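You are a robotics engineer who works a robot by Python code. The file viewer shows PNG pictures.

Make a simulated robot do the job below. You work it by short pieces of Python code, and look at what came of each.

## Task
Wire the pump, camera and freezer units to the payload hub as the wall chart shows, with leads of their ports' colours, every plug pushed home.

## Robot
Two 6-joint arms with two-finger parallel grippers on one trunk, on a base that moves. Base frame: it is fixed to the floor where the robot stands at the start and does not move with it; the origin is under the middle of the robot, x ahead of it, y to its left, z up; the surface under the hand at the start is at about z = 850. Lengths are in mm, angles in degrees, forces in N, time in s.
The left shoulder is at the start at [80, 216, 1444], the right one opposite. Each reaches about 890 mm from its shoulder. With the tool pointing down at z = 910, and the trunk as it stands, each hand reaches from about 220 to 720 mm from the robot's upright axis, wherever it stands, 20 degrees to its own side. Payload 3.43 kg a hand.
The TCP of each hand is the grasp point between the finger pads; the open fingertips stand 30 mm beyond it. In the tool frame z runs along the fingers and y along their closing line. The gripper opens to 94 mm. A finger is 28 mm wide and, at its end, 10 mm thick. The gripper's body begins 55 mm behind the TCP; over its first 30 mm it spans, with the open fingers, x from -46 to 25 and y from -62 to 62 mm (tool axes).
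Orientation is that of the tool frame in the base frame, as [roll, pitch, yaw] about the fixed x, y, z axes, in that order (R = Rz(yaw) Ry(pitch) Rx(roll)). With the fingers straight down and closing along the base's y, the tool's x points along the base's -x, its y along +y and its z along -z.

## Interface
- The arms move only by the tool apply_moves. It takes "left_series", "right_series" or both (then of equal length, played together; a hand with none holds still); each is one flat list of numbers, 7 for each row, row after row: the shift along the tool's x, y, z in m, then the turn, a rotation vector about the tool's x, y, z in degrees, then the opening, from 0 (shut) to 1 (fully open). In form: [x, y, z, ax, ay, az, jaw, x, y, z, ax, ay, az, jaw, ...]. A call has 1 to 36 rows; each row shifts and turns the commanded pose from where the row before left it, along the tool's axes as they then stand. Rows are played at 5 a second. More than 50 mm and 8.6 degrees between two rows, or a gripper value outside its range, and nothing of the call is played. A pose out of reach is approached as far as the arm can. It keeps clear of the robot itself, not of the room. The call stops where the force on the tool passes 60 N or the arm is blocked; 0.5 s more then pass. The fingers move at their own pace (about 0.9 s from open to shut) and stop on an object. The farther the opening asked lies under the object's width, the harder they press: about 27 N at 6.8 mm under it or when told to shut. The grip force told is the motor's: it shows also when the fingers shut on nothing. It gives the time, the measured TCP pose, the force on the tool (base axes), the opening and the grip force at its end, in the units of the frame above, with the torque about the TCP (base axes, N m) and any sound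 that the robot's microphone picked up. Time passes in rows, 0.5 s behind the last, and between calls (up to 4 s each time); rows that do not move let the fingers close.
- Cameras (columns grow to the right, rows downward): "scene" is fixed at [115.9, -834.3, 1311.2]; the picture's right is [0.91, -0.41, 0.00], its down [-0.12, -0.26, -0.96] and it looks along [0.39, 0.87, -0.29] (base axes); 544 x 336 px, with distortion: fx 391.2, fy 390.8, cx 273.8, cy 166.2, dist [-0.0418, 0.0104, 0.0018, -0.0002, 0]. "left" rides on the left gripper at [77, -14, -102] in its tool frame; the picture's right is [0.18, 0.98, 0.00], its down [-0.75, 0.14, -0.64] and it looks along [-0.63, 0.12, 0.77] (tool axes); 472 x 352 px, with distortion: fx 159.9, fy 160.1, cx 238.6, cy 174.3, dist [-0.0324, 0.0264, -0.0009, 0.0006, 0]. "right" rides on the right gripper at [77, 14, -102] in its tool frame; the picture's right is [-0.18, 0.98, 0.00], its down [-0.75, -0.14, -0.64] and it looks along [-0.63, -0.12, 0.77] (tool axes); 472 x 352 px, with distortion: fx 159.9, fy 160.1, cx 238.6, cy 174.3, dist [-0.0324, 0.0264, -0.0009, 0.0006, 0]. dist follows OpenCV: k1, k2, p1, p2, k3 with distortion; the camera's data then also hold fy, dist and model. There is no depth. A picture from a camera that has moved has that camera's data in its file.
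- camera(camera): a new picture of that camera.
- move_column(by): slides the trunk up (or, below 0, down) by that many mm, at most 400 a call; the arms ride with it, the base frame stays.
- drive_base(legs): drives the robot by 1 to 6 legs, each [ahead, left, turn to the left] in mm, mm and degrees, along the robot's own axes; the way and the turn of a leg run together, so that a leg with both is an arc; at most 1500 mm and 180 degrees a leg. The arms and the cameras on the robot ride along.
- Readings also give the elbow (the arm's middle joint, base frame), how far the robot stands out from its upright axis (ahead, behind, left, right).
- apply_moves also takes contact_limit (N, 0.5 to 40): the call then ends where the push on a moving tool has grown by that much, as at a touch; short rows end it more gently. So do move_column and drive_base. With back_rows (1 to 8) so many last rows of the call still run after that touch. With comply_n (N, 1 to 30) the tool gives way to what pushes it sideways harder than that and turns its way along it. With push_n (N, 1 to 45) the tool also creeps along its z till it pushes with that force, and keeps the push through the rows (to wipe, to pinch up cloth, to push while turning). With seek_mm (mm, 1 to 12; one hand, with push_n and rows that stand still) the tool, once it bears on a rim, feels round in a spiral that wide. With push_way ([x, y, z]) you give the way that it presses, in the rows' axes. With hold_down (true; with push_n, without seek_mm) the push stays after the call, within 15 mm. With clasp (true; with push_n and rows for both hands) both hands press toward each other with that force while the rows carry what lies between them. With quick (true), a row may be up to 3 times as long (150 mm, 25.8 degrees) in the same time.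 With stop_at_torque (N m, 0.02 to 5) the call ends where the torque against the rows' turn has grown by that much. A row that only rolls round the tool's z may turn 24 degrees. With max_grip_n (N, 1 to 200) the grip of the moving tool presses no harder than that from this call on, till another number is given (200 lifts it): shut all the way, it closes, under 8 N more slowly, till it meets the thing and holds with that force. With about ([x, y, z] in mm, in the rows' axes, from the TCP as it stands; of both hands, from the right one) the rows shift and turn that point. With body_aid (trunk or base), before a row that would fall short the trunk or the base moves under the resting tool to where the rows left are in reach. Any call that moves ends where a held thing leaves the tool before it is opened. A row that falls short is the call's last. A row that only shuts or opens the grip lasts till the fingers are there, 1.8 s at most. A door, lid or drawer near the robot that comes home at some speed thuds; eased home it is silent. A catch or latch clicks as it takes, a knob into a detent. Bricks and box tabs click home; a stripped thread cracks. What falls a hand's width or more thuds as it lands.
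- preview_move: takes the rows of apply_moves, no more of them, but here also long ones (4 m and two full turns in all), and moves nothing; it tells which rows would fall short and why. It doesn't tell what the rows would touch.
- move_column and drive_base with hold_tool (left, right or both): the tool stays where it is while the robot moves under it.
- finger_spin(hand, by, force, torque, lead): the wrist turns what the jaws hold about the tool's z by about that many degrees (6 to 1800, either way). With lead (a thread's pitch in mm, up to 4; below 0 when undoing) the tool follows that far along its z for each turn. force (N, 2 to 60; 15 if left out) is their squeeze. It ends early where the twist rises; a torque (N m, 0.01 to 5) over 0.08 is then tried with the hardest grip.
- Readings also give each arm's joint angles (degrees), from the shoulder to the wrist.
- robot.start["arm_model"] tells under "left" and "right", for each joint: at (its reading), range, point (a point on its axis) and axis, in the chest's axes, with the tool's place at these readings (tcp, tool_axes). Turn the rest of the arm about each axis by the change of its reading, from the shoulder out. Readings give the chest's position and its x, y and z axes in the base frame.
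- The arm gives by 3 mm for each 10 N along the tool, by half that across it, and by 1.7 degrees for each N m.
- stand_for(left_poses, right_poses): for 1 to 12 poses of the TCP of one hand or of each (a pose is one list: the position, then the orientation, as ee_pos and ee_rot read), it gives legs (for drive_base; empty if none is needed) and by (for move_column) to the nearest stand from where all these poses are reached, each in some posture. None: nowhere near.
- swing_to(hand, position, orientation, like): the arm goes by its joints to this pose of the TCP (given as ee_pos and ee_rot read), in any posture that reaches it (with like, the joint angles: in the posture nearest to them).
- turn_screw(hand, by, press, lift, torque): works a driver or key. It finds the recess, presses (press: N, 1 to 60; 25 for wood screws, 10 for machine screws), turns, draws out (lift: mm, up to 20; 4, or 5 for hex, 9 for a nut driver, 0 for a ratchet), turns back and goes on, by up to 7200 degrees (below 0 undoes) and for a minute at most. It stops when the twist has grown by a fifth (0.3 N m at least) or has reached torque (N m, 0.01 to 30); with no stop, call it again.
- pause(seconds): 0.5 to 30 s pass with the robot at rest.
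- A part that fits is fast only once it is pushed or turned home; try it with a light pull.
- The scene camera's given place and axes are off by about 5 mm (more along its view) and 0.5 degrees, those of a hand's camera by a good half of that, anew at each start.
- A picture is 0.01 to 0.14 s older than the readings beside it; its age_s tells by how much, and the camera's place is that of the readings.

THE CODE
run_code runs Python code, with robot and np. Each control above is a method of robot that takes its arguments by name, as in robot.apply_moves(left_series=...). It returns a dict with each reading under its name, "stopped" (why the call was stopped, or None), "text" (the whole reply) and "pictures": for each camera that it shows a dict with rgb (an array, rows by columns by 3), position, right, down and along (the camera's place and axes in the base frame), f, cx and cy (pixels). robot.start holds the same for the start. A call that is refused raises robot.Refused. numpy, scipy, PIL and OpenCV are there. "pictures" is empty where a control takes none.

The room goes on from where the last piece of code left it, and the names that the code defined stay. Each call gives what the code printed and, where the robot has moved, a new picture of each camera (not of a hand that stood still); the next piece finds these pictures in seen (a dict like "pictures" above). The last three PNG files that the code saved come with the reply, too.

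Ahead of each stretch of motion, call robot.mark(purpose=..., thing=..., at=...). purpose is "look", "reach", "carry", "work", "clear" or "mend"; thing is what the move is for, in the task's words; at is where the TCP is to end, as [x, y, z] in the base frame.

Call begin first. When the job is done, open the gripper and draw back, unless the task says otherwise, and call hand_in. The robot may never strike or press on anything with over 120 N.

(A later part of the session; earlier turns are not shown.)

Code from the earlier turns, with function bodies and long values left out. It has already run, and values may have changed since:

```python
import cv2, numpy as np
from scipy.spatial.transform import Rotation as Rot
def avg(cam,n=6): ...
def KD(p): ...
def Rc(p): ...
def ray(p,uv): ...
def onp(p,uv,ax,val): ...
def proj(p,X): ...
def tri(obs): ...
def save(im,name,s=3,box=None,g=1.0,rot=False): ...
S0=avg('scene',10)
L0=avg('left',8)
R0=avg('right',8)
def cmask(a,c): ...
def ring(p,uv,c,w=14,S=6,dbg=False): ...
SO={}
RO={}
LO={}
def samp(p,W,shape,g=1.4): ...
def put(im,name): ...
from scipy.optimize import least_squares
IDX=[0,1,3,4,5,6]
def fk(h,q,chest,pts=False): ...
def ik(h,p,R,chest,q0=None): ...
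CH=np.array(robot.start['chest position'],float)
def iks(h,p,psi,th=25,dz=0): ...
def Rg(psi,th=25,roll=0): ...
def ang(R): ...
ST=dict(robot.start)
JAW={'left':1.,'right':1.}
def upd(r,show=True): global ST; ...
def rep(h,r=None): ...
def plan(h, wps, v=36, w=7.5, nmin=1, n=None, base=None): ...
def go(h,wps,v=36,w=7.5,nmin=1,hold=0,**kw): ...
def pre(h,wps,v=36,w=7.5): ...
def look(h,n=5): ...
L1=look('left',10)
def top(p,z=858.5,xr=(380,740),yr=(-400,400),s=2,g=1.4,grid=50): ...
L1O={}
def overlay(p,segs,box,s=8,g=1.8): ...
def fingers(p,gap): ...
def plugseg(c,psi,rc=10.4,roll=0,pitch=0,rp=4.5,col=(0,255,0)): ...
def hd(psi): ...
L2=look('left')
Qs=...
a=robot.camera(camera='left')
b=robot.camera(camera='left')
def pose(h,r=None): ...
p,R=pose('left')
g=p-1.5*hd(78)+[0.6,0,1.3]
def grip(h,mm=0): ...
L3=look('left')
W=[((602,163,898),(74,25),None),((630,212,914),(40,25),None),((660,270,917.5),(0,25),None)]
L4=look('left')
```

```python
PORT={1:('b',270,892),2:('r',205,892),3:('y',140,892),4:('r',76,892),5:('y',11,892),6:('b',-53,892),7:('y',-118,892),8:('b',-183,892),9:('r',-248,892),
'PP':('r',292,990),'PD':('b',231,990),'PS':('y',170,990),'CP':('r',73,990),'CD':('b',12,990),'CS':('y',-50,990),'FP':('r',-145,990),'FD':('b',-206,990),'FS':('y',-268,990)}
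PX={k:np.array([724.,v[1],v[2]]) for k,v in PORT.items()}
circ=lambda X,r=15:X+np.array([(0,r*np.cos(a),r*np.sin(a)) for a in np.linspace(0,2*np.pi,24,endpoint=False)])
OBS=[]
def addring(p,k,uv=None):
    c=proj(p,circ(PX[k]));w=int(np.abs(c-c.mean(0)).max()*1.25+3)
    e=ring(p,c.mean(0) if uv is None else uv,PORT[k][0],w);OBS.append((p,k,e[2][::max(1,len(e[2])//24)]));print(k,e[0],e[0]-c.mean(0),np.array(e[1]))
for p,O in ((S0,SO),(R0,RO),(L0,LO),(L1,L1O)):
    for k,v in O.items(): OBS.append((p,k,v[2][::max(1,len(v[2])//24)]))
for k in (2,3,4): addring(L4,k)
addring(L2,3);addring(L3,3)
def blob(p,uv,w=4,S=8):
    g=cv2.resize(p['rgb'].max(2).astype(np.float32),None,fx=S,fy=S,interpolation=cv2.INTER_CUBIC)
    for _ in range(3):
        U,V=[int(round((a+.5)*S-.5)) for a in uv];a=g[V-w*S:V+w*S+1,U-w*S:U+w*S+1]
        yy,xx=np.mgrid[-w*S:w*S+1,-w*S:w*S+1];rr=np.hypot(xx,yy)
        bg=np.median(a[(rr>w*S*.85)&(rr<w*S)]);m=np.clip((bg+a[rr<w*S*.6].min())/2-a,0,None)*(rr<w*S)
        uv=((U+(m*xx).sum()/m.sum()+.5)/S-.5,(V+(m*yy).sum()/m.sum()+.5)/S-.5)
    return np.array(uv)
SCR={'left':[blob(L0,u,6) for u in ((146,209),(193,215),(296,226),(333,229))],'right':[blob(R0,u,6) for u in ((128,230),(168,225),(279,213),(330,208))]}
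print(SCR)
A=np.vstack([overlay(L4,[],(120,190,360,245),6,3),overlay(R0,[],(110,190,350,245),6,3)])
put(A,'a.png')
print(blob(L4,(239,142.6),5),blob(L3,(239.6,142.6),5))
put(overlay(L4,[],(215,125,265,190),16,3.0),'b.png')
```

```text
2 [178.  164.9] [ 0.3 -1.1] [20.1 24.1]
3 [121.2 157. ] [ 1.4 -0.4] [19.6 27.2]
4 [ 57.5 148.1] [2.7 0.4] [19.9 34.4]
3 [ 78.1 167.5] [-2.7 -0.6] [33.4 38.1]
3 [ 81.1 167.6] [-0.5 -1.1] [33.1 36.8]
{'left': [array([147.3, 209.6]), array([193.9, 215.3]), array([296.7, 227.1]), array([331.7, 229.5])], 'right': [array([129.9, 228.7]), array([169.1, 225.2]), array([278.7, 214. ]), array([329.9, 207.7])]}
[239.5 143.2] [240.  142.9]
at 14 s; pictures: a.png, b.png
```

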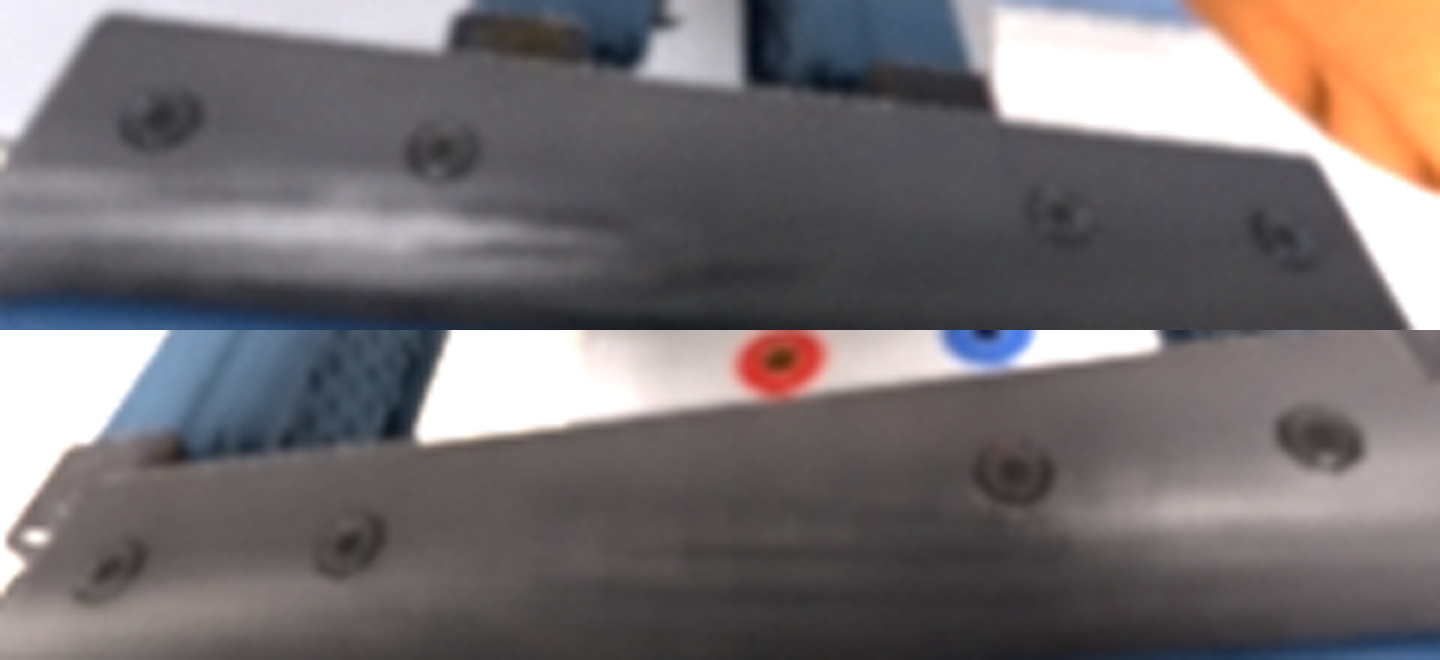

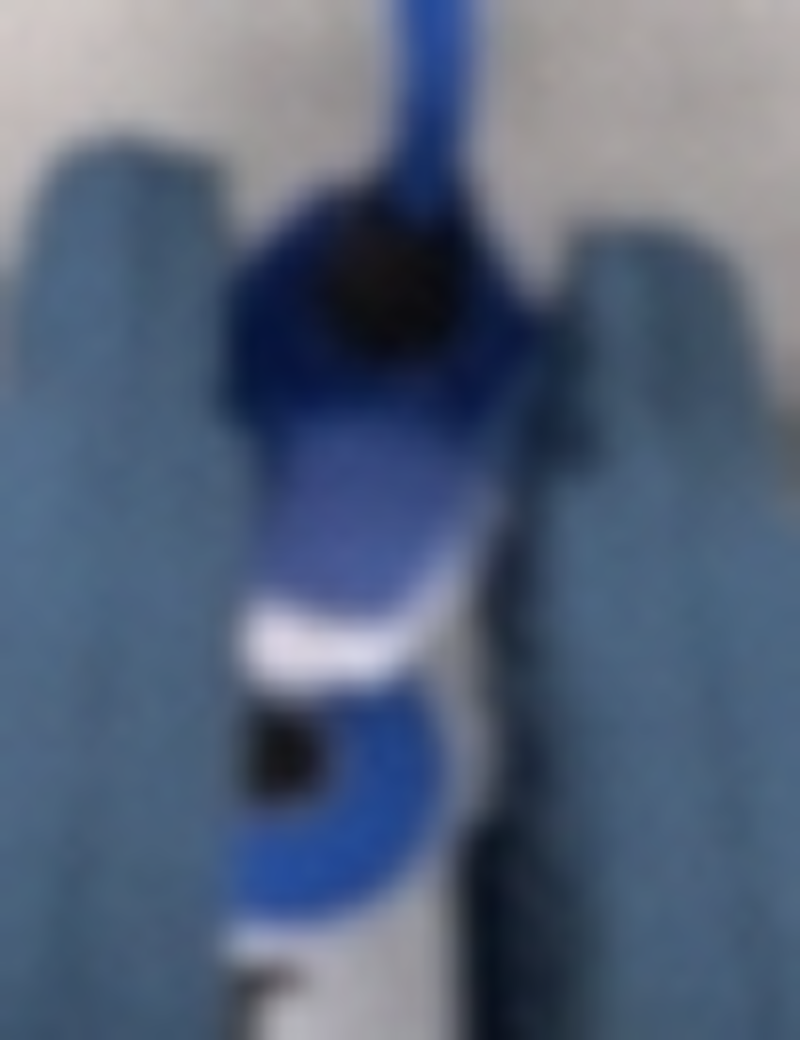

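```python
SCR={'left':np.array([(146.2,209.2),(193.0,214.5),(296.2,225.0),(333.3,229.0)]),'right':np.array([(127.5,229.2),(167.5,225.0),(278.5,213.0),(329.5,207.7)])}
TIP=[('left',93.8,[(186.0,127.4),(290.5,145.4)]),('right',94.1,[(181.0,143.0),(288.5,124.25)]),('left',18.1,[(228.4,134.5),(250.0,138.75)])]
def ortho(M): U,_,Vt=np.linalg.svd(M);return U@Vt
M0={'left':(np.array([77,-14,-102.]),ortho(np.array([[.1835,.983,0],[-.7540,.1408,-.6416],[-.6307,.1177,.767]]).T)),
    'right':(np.array([77,14,-102.]),ortho(np.array([[-.1835,.983,0],[-.7540,-.1408,-.6416],[-.6307,-.1177,.767]]).T))}
S0['hand']='scene';M0['scene']=(np.array(robot.start['pictures']['scene']['position']),ortho(Rc(robot.start['pictures']['scene'])))
MT=dict(M0)
def setcam(p,t,R):
    q=dict(p);q['position']=t;q['right'],q['down'],q['along']=R.T;return q
def cal(p,M=None,d=None):
    M=M or MT;h=p['hand'];t,R=M[h]
    if h=='scene':return setcam(p,t,R)
    T,Q=p['tool']
    if d is not None: T=T+d[:3];Q=Rot.from_rotvec(np.radians(d[3:])).as_matrix()@Q
    return setcam(p,T+Q@t,Q@R)
def rays(p,uv):
    K,D=KD(p);n=cv2.undistortPointsIter(np.asarray(uv,float).reshape(-1,1,2),K,D,None,None,(3,50,1e-9))[:,0]
    return np.c_[n,np.ones(len(n))]
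EXTRA=[]
def BA():
    global MT,PX,GEO
    vs=[]
    for p,k,pts in OBS:
        if not any(p is q for q in vs):vs.append(p)
    vi=[next(i for i,q in enumerate(vs) if q is p) for p,k,pts in OBS];RY=[rays(p,pts) for p,k,pts in OBS]
    # geo: xf,xu,yaw,y5,dy,zh,zu,uy,du,dp,rr, sx,sy1,sy2,sz, tx,td,tz
    g0=np.array([724,724,0,11,64.7,892,990,11,218,62,15,25,22,40,-60,14,.5,30.]);gs=np.array([20,20,2,20,5,10,10,20,10,5,3,1,10,10,10,.7,1,.7])
    def ports(g):
        P={}
        for k in PORT:
            if isinstance(k,int):y=g[3]+(5-k)*g[4];x=g[0];z=g[5]
            else:y=g[7]+{'P':1,'C':0,'F':-1}[k[0]]*g[8]+{'P':1,'D':0,'S':-1}[k[1]]*g[9];x=g[1];z=g[6]
            P[k]=np.array([x+np.radians(g[2])*y,y,z])
        return P
    def un(x):
        M={h:(M0[h][0]+x[6*i:6*i+3],Rot.from_rotvec(np.radians(x[6*i+3:6*i+6])).as_matrix()@M0[h][1]) for i,h in enumerate(('left','right','scene'))}
        return M,x[18:36],x[36:].reshape(-1,6)
    def f(x,det=False):
        M,g,d=un(x);P=ports(g);cs=[cal(p,M,d[i]) for i,p in enumerate(vs)];res=[]
        for (p,k,pts),i,ry in zip(OBS,vi,RY):
            c=cs[i];D=ry@Rc(c).T;o=c['position'];X=o+D*((P[k][0]-o[0])/D[:,0])[:,None];e=X[:,1:]-P[k][1:]
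            A=np.c_[2*e,np.ones(len(e))];s=np.linalg.lstsq(A,(e**2).sum(1),rcond=None)[0];rad=np.sqrt(s[2]+s[0]**2+s[1]**2)
            du=proj(c,[P[k],P[k]+[0,s[0],s[1]]]);res+=list((du[1]-du[0])/.2)+[(rad-g[10])/.6]
            if det:print(p['hand'],i,k,s[:2].round(1),round(rad,1),end=' | ')
        for h in ('left','right'):
            c=setcam(L0,*M[h]);res+=list(((proj(c,[(g[11],y,g[14]) for y in (-g[13],-g[12],g[12],g[13])])-SCR[h])/.35).ravel())
        for h,gap,uv in TIP:
            c=setcam(L0,*M[h]);res+=list(((proj(c,[(g[15],s*(gap/2+g[16]),g[17]) for s in (-1,1)])-uv)/.5).ravel())
        for fn in EXTRA: res+=list(fn(M,P))
        res+=list(x[:18]/np.array([1.7]*3+[.2]*3+[1.7]*3+[.2]*3+[5]*3+[.5]*3))+list((g-g0)/gs)+list((d/np.array([.5]*3+[.07]*3)).ravel())+[(g[0]-g[1])/2]
        return np.array(res)
    r=least_squares(f,np.r_[np.zeros(18),g0,np.zeros(6*len(vs))],loss='soft_l1');f(r.x,True)
    MT,GEO,d=un(r.x);PX=ports(GEO);sd=np.sqrt(np.diag(np.linalg.inv(r.jac.T@r.jac)))
    print('\ncost',r.cost,len(r.fun));print(np.round(r.x[:18].reshape(3,6),2).tolist());print(GEO.round(2).tolist());print(sd[18:36].round(2).tolist());print(d.round(1))
BA()
C4=cal(L4);print('hole1',onp(C4,(215+282/16-.5,125+757/16-.5),0,PX[1][0]),PX[1])
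t,R=L4['tool'];print('relief',onp(C4,(239.4,142.7),2,t[2]-25.3)-t)
```

```text
scene 0 1 [-0.2  0.1] 16.5 | scene 0 2 [ 0.  -0.1] 15.8 | scene 0 3 [0.  0.1] 14.8 | scene 0 6 [-0.1 -0. ] 14.9 | scene 0 8 [0.2 0.3] 14.2 | scene 0 9 [-0.3  0.2] 14.4 | scene 0 FD [ 0.1 -0.2] 14.0 | scene 0 FS [ 0.1 -0.2] 13.8 | right 1 9 [-0.3  0.1] 14.2 | right 1 8 [0.2 0. ] 13.6 | right 1 5 [ 0.  -0.1] 13.9 | right 1 4 [ 0.1 -0.1] 14.3 | right 1 CS [-0.  0.] 13.7 | left 2 7 [ 0.1 -0.1] 13.7 | left 2 6 [-0.1  0. ] 13.8 | left 2 5 [-0.6 -0.1] 13.5 | left 2 CD [0.1 0.1] 13.4 | left 3 1 [-0.3 -0.2] 13.9 | left 3 2 [-0.  -0.1] 13.9 | left 3 3 [0.1 0.2] 13.7 | left 3 PS [-0. -0.] 13.8 | left 4 2 [ 0.1 -0.1] 13.8 | left 4 3 [-0.1  0. ] 13.7 | left 4 4 [ 0. -0.] 13.8 | left 5 3 [ 0. -0.] 13.9 | left 6 3 [-0. -0.] 13.8 | 
cost 24.851206456266954 185
[[2.92, 0.25, -0.37, -0.24, -0.34, 0.01], [-2.48, 2.21, 2.22, -0.05, -0.11, -0.03], [-0.17, 0.15, 2.73, -0.23, -0.1, -0.52]]
[726.58, 726.55, -0.72, 10.12, 64.95, 891.46, 989.39, 10.47, 220.17, 60.52, 13.96, 24.78, 21.71, 39.43, -64.56, 13.91, 0.99, 29.7]
[0.52, 0.63, 0.12, 0.47, 0.12, 0.85, 0.84, 0.64, 0.57, 0.67, 0.14, 0.78, 0.33, 0.58, 0.93, 0.56, 0.33, 0.74]
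[[-0.   0.  -0.   0.  -0.  -0. ]
 [ 0.3  0.   0.   0.  -0.  -0. ]
 [-0.   0.3 -0.1 -0.   0.   0. ]
 [-0.6 -0.2 -0.1  0.   0.  -0. ]
 [ 0.1 -0.1  0.1 -0.  -0.  -0. ]
 [ 0.1 -0.1  0.   0.  -0.  -0. ]
 [-0.1  0.1  0.  -0.  -0.   0. ]]
hole1 [723.2 271.1 890.9] [723.2 269.9 891.5]
relief [ -1.2  -0.  -25.3]
at 14 s; pictures: none, as the robot has not moved
```

```python
robot.mark(purpose='work',thing='blue plug into hub port 1',at=[693,269.8,916.7])
YAW=0.7
r=go('left',[((678.5,269.7,916.7),(YAW,25),None)],v=10)
p,R=pose('left')
r=go('left',[((696,269.9,916.7),(YAW,25),None)],v=1.8,contact_limit=6);print(r['text'])
L5=look('left');put(overlay(L5,[],(170,100,310,210),9),'a.png')
```

```text
left t 15.3 p [678.5 270.1 917.1] ang [ 0.6 24.6 -0. ] F [-0.2, 0.4, -0.4] M [-0.03, 0.01, 0.0] gap 18.1 27.0 q [6.0, 27.1, 0.0, 63.4, 2.5, -66.0, -5.9] stop None
  rows 3 err [0.  0.4 0.4] [-0.1 -0.4 -0. ]
left t 17.7 p [687.7 270.4 916.7] ang [ 0.8 24.8 -0.1] F [1.4, 1.6, -0.3] M [0.0, -0.02, 0.03] gap 18.1 26.8 q [5.9, 28.8, 0.0, 60.4, 2.4, -64.5, -5.6] stop stopped in row 9 (left hand): the force on the tool changed by as much as was asked; the commanded pose now lies on the row's line, as far along as the tool got
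  rows 11 err [-8.3  0.5  0. ] [ 0.1 -0.2 -0.1]
time: 17.7
left_ee_pos: [689.4, 270.4, 917.9]
left_ee_rot: [-179.9, 24.9, -179.1]
left_force: [1.4, 1.6, -0.3]
left_moment: [0.0, -0.02, 0.03]
left_finger_gap: 18.1
left_finger_force: 26.8
left_joint angles: [5.9, 28.8, 0.0, 60.4, 2.4, -64.5, -5.6]
left_elbow: [287.5, 238.1, 1142.3]
right_ee_pos: [582.1, -227.0, 998.3]
right_ee_rot: [-179.9, 0.0, -180.0]
right_force: [-0.5, 0.2, 0.0]
right_moment: [-0.05, 0.0, -0.03]
right_finger_gap: 94.1
right_finger_force: 0.0
right_joint angles: [1.3, 25.9, 0.0, 83.6, 0.0, -109.5, -1.3]
right_elbow: [270.8, -218.7, 1134.1]
left joints allow a turn about the tool's z of: [160.0, -170.0]
trunk travel left (down, up): [-775.0, 65.0]
robot x, y, heading: [1.1, 0.8, -0.0]
stands out: [713.0, 332.0, 319.0, 304.0]
chest position: [0.2, 0.4, 1444.5]
chest axes: [[1.0, -0.0002, 0.0001], [0.0002, 1.0, 0.0], [-0.0001, 0.0, 1.0]]
stopped in row 9 (left hand): the force on the tool changed by as much as was asked; the commanded pose now lies on the row's line, as far along as the tool got
at 18 s; pictures: scene, left, a.png
```

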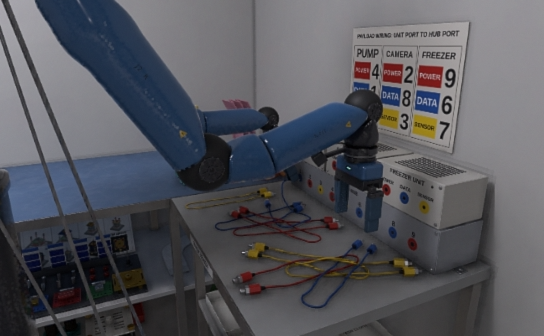

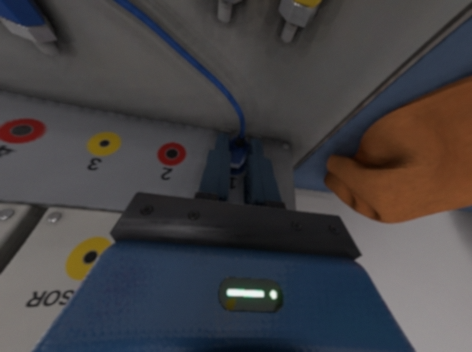

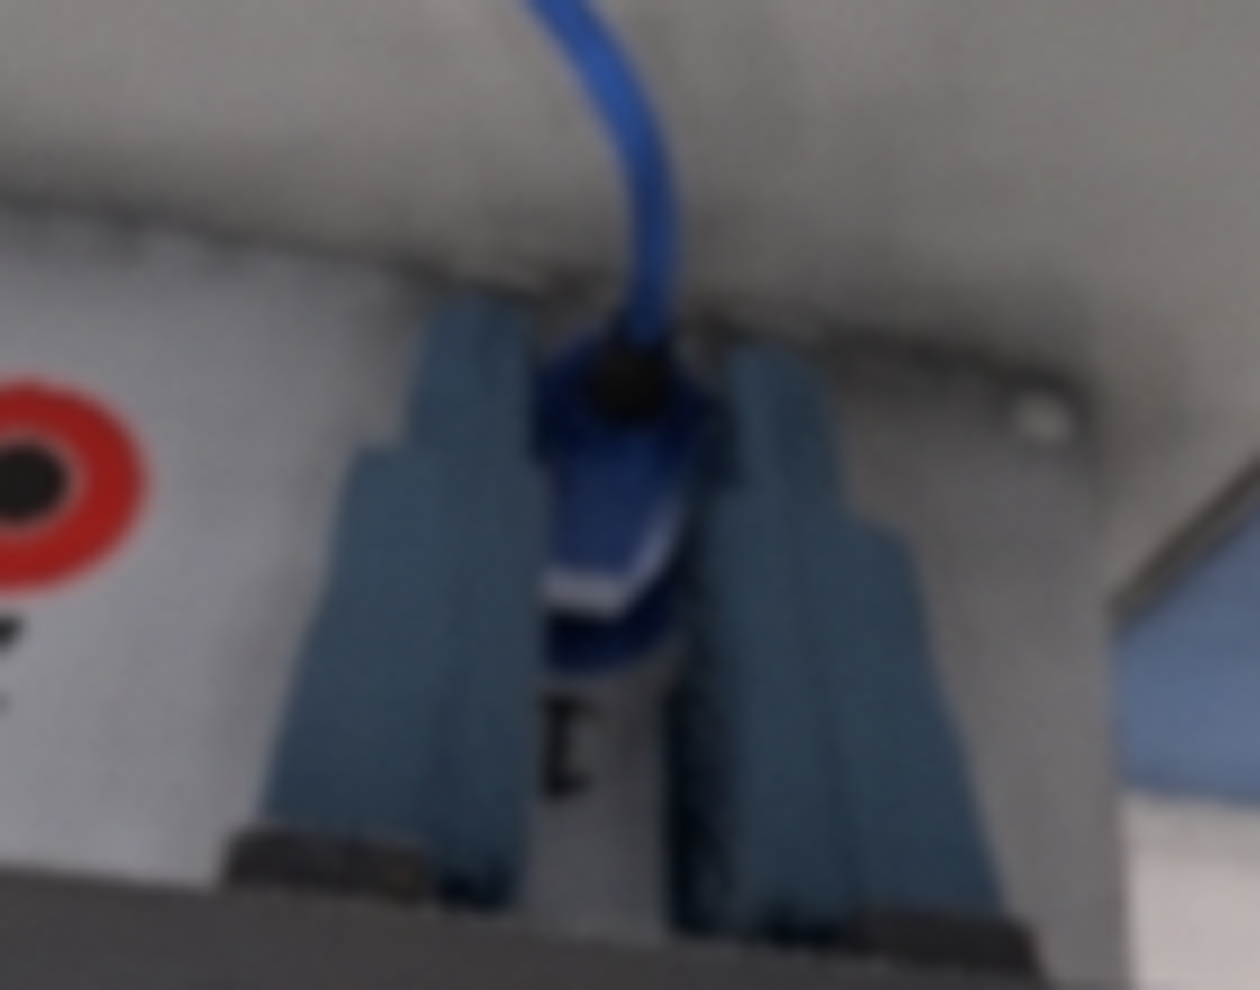

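```python
p,R=pose('left')
r=go('left',[((699,p[1]+.4,p[2]),(YAW,25),None)],v=1.5,contact_limit=22);print(r['text'])
L6=look('left');put(np.hstack([overlay(L5,[],(200,120,280,200),9,2.5),overlay(L6,[],(200,120,280,200),9,2.5)]),'a.png')
```

```text
left t 19.7 p [694.4 270.7 914.6] ang [ 0.9 24.6  0.1] F [-13.5, -0.1, 4.6] M [-0.02, 0.18, 0.03] gap 18.1 27.0 q [5.8, 30.7, 0.0, 57.1, 2.2, -63.3, -5.5] stop None
  rows 9 err [-4.6 -0.1 -2.1] [ 0.2 -0.4  0.1]
time: 19.7
left_ee_pos: [693.0, 270.4, 917.7]
left_ee_rot: [179.9, 24.6, -179.2]
left_force: [-13.5, -0.1, 4.6]
left_moment: [-0.02, 0.18, 0.03]
left_finger_gap: 18.1
left_finger_force: 27.0
left_joint angles: [5.8, 30.7, 0.0, 57.1, 2.2, -63.3, -5.5]
left_elbow: [296.6, 236.6, 1150.8]
right_ee_pos: [579.7, -225.7, 1000.8]
right_ee_rot: [-179.9, 0.1, -180.0]
right_force: [-0.3, 0.1, 0.8]
right_moment: [0.02, -0.01, -0.01]
right_finger_gap: 94.1
right_finger_force: 0.0
right_joint angles: [1.3, 25.9, 0.0, 83.6, 0.0, -109.5, -1.3]
right_elbow: [269.6, -222.4, 1137.8]
left joints allow a turn about the tool's z of: [160.0, -170.0]
trunk travel left (down, up): [-775.0, 65.0]
robot x, y, heading: [0.8, 0.8, -0.0]
stands out: [719.0, 332.0, 318.0, 305.0]
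chest position: [-3.9, -0.9, 1442.6]
chest axes: [[1.0, 0.0002, 0.0026], [-0.0002, 1.0, 0.0003], [-0.0026, -0.0003, 1.0]]
heard: snap
at 20 s; pictures: scene, left, a.png
```

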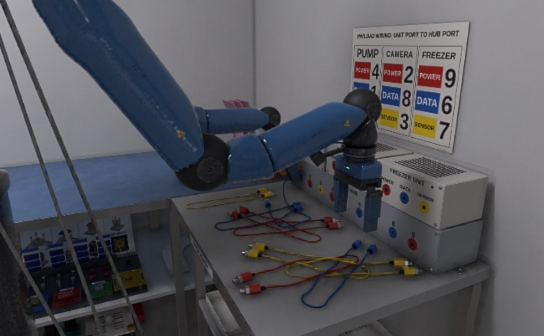

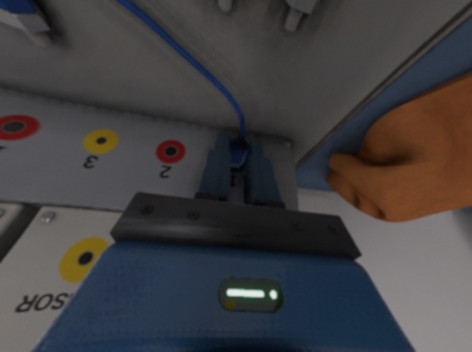

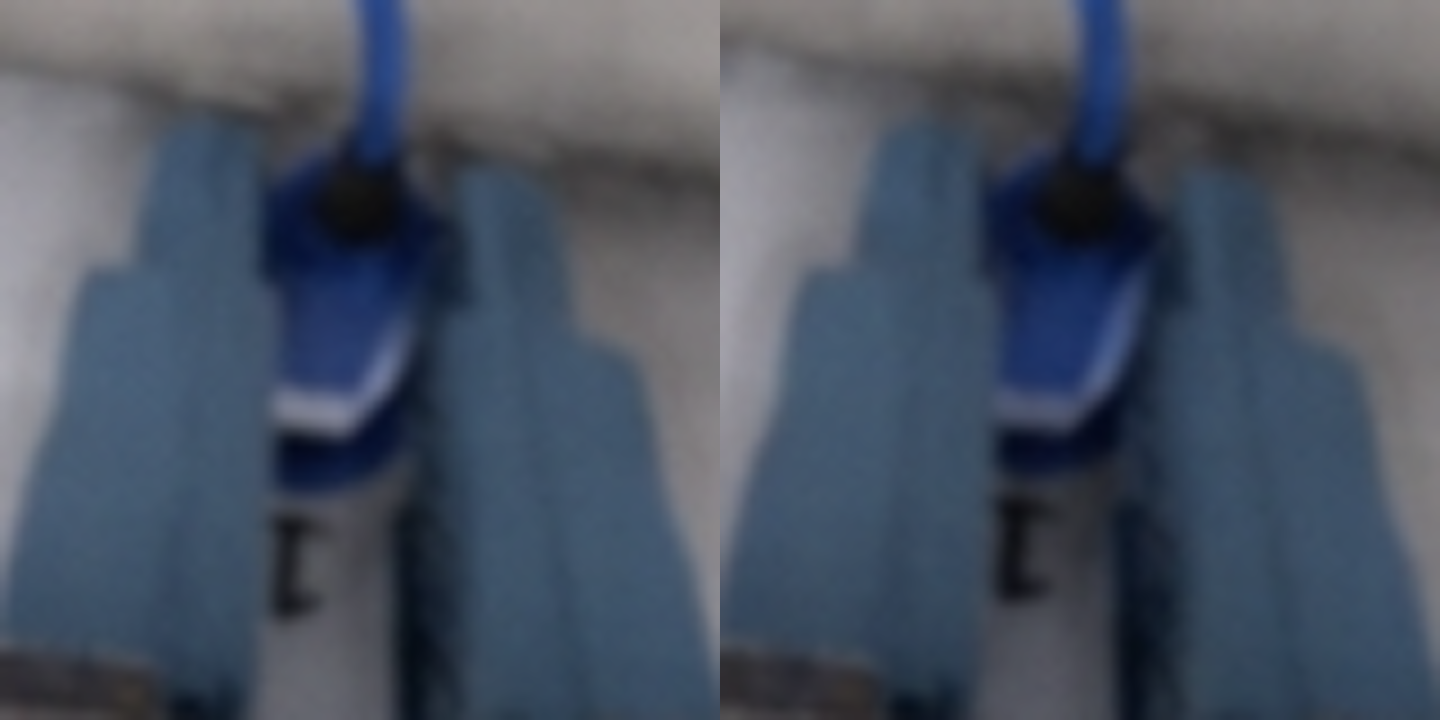

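```python
def pose(h,r=None):
    r=r or ST
    p=np.array(r[h+'_ee_pos'],float);R=Rot.from_euler('xyz',r[h+'_ee_rot'],degrees=True).as_matrix()
    C=ortho(np.array(r['chest axes']).T)
    pf,Rf=fk(h,[r[h+'_joint angles'][i] for i in IDX],np.zeros(3));pf=C@pf+r['chest position']-np.array([0.4,0.6,1.3])
    return .7*pf+.3*p,ortho(.7*C@Rf+.3*R)
def rel(h,ds,jaw=None,**kw):
    R=pose(h)[1];j=JAW[h] if jaw is None else jaw/94.
    rows=[np.r_[R.T@np.array(d,float)/1000,0,0,0,j] for d in ds]
    r=upd(robot.apply_moves(**{h+'_series':[float(x) for x in np.ravel(rows)]},**kw));JAW[h]=j;rep(h)
    hs=[l for l in r['text'].split('\n') if 'heard' in l]
    if hs:print('  ',hs)
    return r
print(pose('left')[0])
r=rel('left',[(-4,0,0),(-3,0,0),(-1.3,0,0)]);print(r['text'])
```

```text
[692.3 270.  916. ]
left t 20.4 p [691.7 270.  915.8] ang [ 0.8 25.4  0.1] F [0.2, -0.6, 3.0] M [0.0, -0.03, 0.01] gap 18.1 27.4 q [5.8, 29.4, 0.0, 59.3, 2.2, -63.4, -5.5] stop None
time: 20.4
left_ee_pos: [692.6, 270.4, 917.3]
left_ee_rot: [179.9, 25.3, -179.2]
left_force: [0.2, -0.6, 3.0]
left_moment: [0.0, -0.03, 0.01]
left_finger_gap: 18.1
left_finger_force: 27.4
left_joint angles: [5.8, 29.4, 0.0, 59.3, 2.2, -63.4, -5.5]
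left_elbow: [290.3, 239.3, 1146.8]
right_ee_pos: [583.9, -226.9, 998.9]
right_ee_rot: [-179.9, 0.0, -180.0]
right_force: [-0.4, -0.4, 0.0]
right_moment: [0.01, 0.03, 0.0]
right_finger_gap: 94.1
right_finger_force: 0.1
right_joint angles: [1.3, 25.9, 0.0, 83.6, 0.0, -109.5, -1.3]
right_elbow: [273.0, -218.6, 1131.9]
left joints allow a turn about the tool's z of: [160.0, -170.0]
trunk travel left (down, up): [-775.0, 65.0]
robot x, y, heading: [1.2, 0.8, -0.0]
stands out: [718.0, 332.0, 319.0, 304.0]
chest position: [-0.1, -0.0, 1443.2]
chest axes: [[1.0, -0.0005, -0.0001], [0.0005, 1.0, 0.0001], [0.0001, -0.0001, 1.0]]
at 20 s; pictures: scene
```

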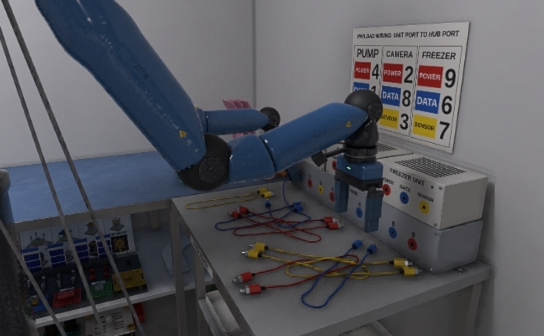

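```python
r=rel('left',[(-1.5,0,0.3),(-1.3,0,0.3)])
print(r['chest position'])
```

```text
left t 21.0 p [692.  270.4 915.7] ang [ 0.9 25.8  0.2] F [9.9, 1.5, 0.1] M [0.07, -0.21, 0.08] gap 18.1 26.1 q [5.8, 28.7, 0.0, 60.5, 2.2, -63.4, -5.5] stop None
[3.2, 0.3, 1443.5]
at 21 s; pictures: scene
```

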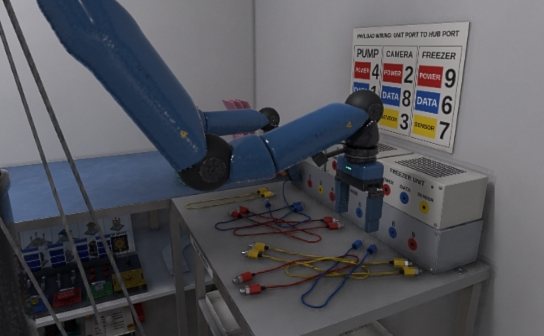

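```python
S1=avg('scene',8);S1['hand']='scene'
put(top(cal(S1),xr=(320,740),yr=(-380,380),s=2,g=1.5),'t1.png')
put(top(cal(L4),xr=(540,740),yr=(-20,340),s=4,g=1.8,grid=20),'t2.png')
save(S1,'s.png',8,(180,165,370,265),1.6)
```

```text
at 21 s; pictures: t1.png, t2.png, s.png
```

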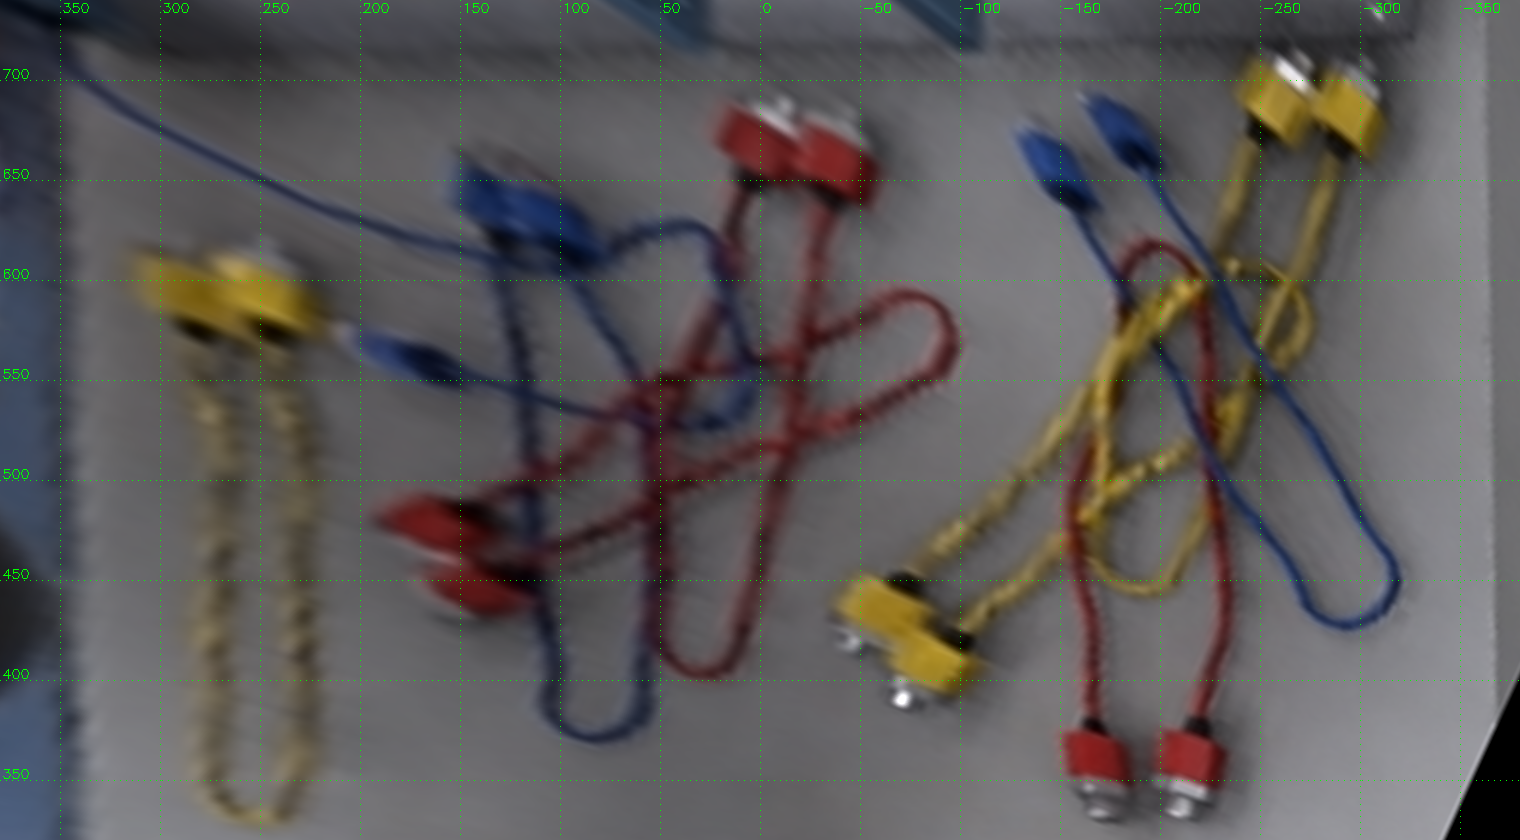

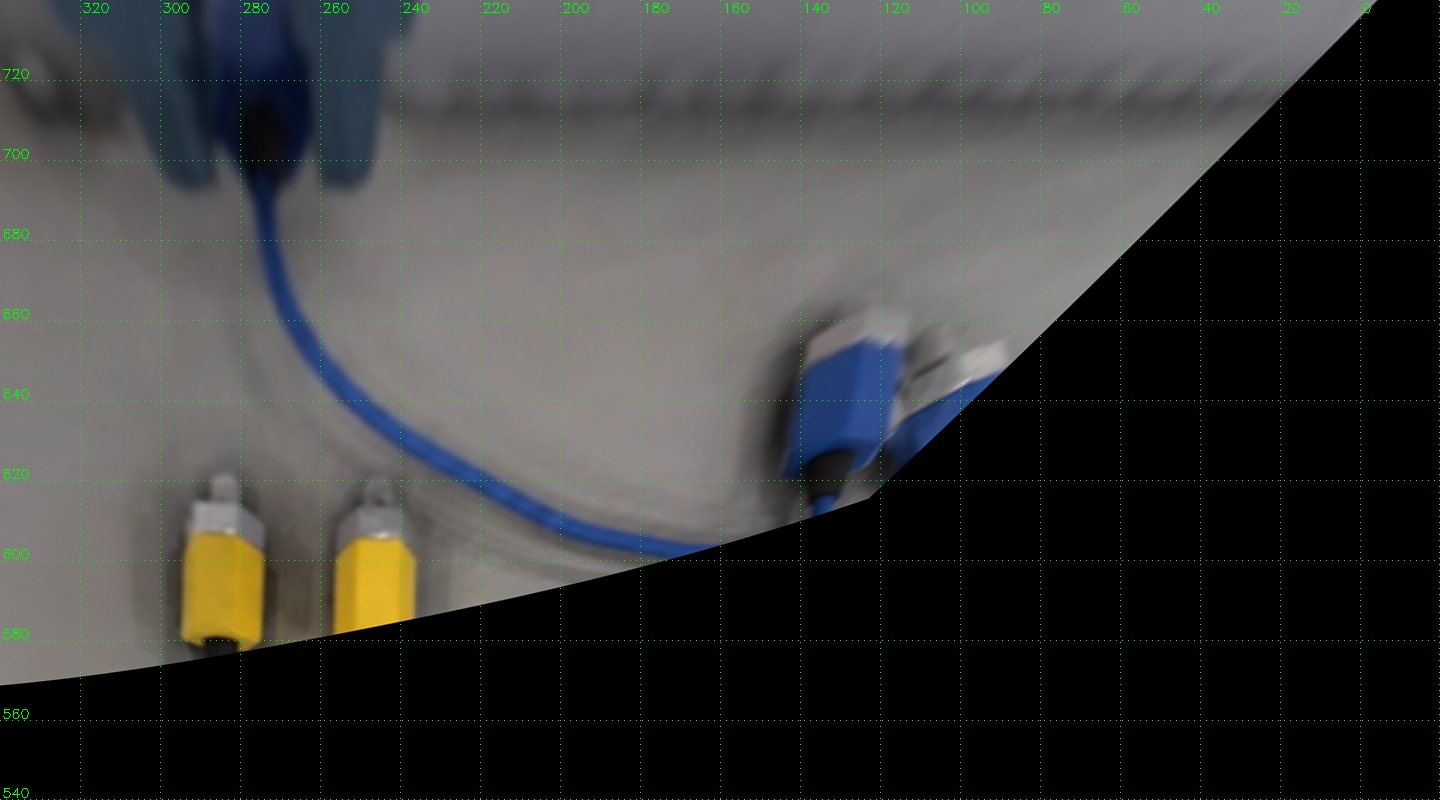

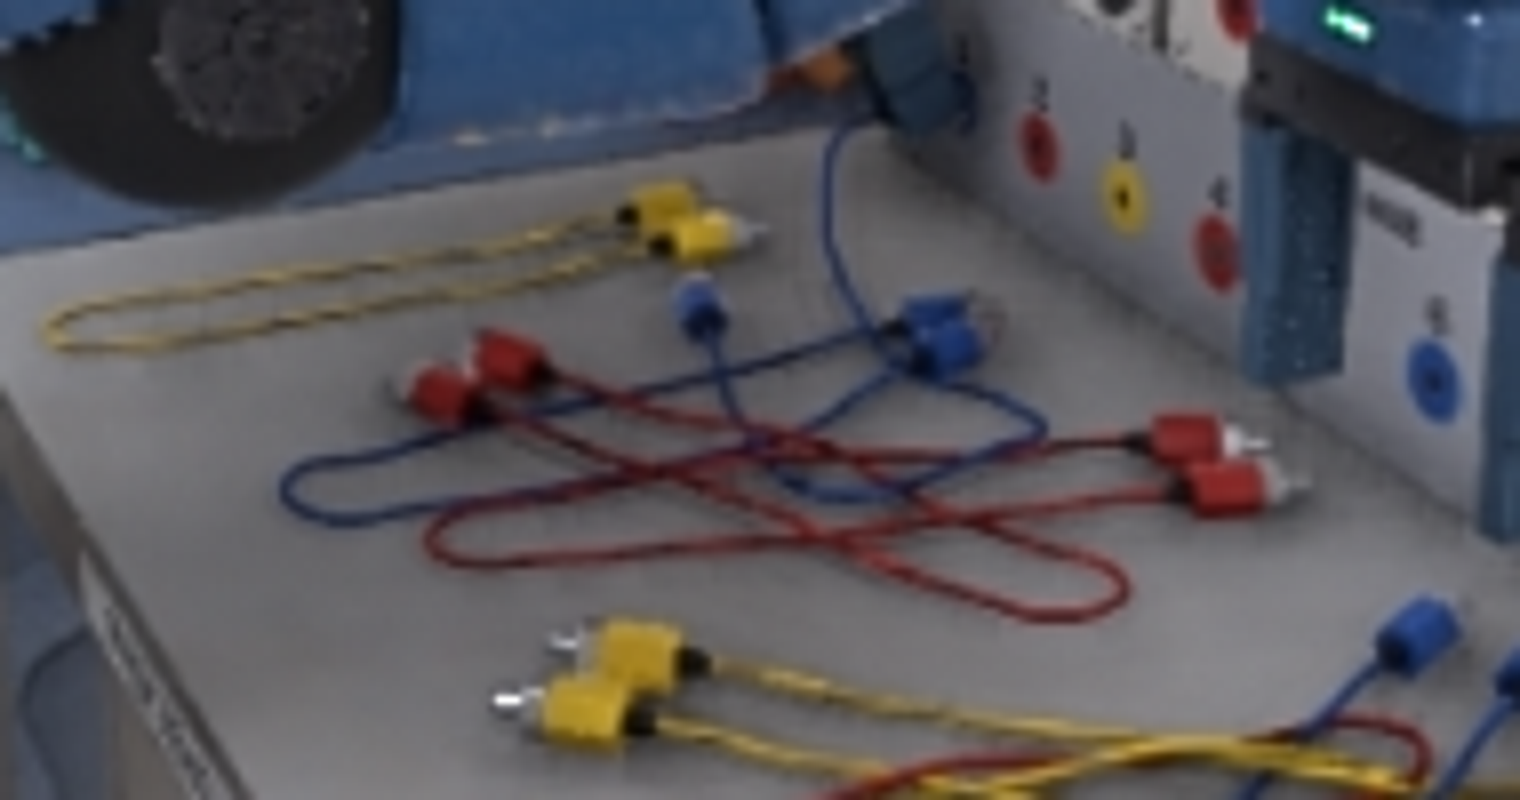

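```python
def leave(h,wps,relief=2.0,op=29,v=36):
    p,R=pose(h);pre_=[]
    if relief: pre_.append(np.r_[R.T@np.array([relief,0,0])/1000,0,0,0,JAW[h]])
    pre_.append(np.r_[np.zeros(6),op/94.]);JAW[h]=op/94.
    rows,Q=plan(h,wps,v);rows=np.vstack([pre_,rows])
    for i in range(0,len(rows),36):
        r=upd(robot.apply_moves(**{h+'_series':[float(x) for x in rows[i:i+36].ravel()]}))
        if r['stopped']:break
    JAW[h]=float(rows[-1,6]);rep(h);print('  rows',len(rows),'err',pose(h)[0]-Q[-1,:3],ang(pose(h)[1])-Q[-1,3:6],[l for l in r['text'].split('\n') if 'heard' in l]);return r
robot.mark(purpose='reach',thing='red lead, first plug',at=[650,-38,884])
r=leave('left',[((678,269,946),(0,25),None),((650,150,958),(-5,25),None),((645,-36,928),(-12,25),None)],relief=2.5)
L7=look('left');save(L7,'l.png',3,g=1.6,rot=True)
put(top(cal(L7),xr=(560,740),yr=(-200,180),s=4,g=1.8,grid=20),'t2.png')
```

```text
left t 24.5 p [640.  -34.  929.3] ang [-12.1  24.4   0. ] F [-0.2, -0.5, -0.9] M [-0.02, -0.01, 0.0] gap 29.3 0.0 q [-25.9, 29.9, 0.0, 61.2, -6.2, -67.4, 15.0] stop None
  rows 13 err [-5.   2.   1.3] [-0.1 -0.6  0. ] []
at 24 s; pictures: scene, left, l.png, t2.png
```

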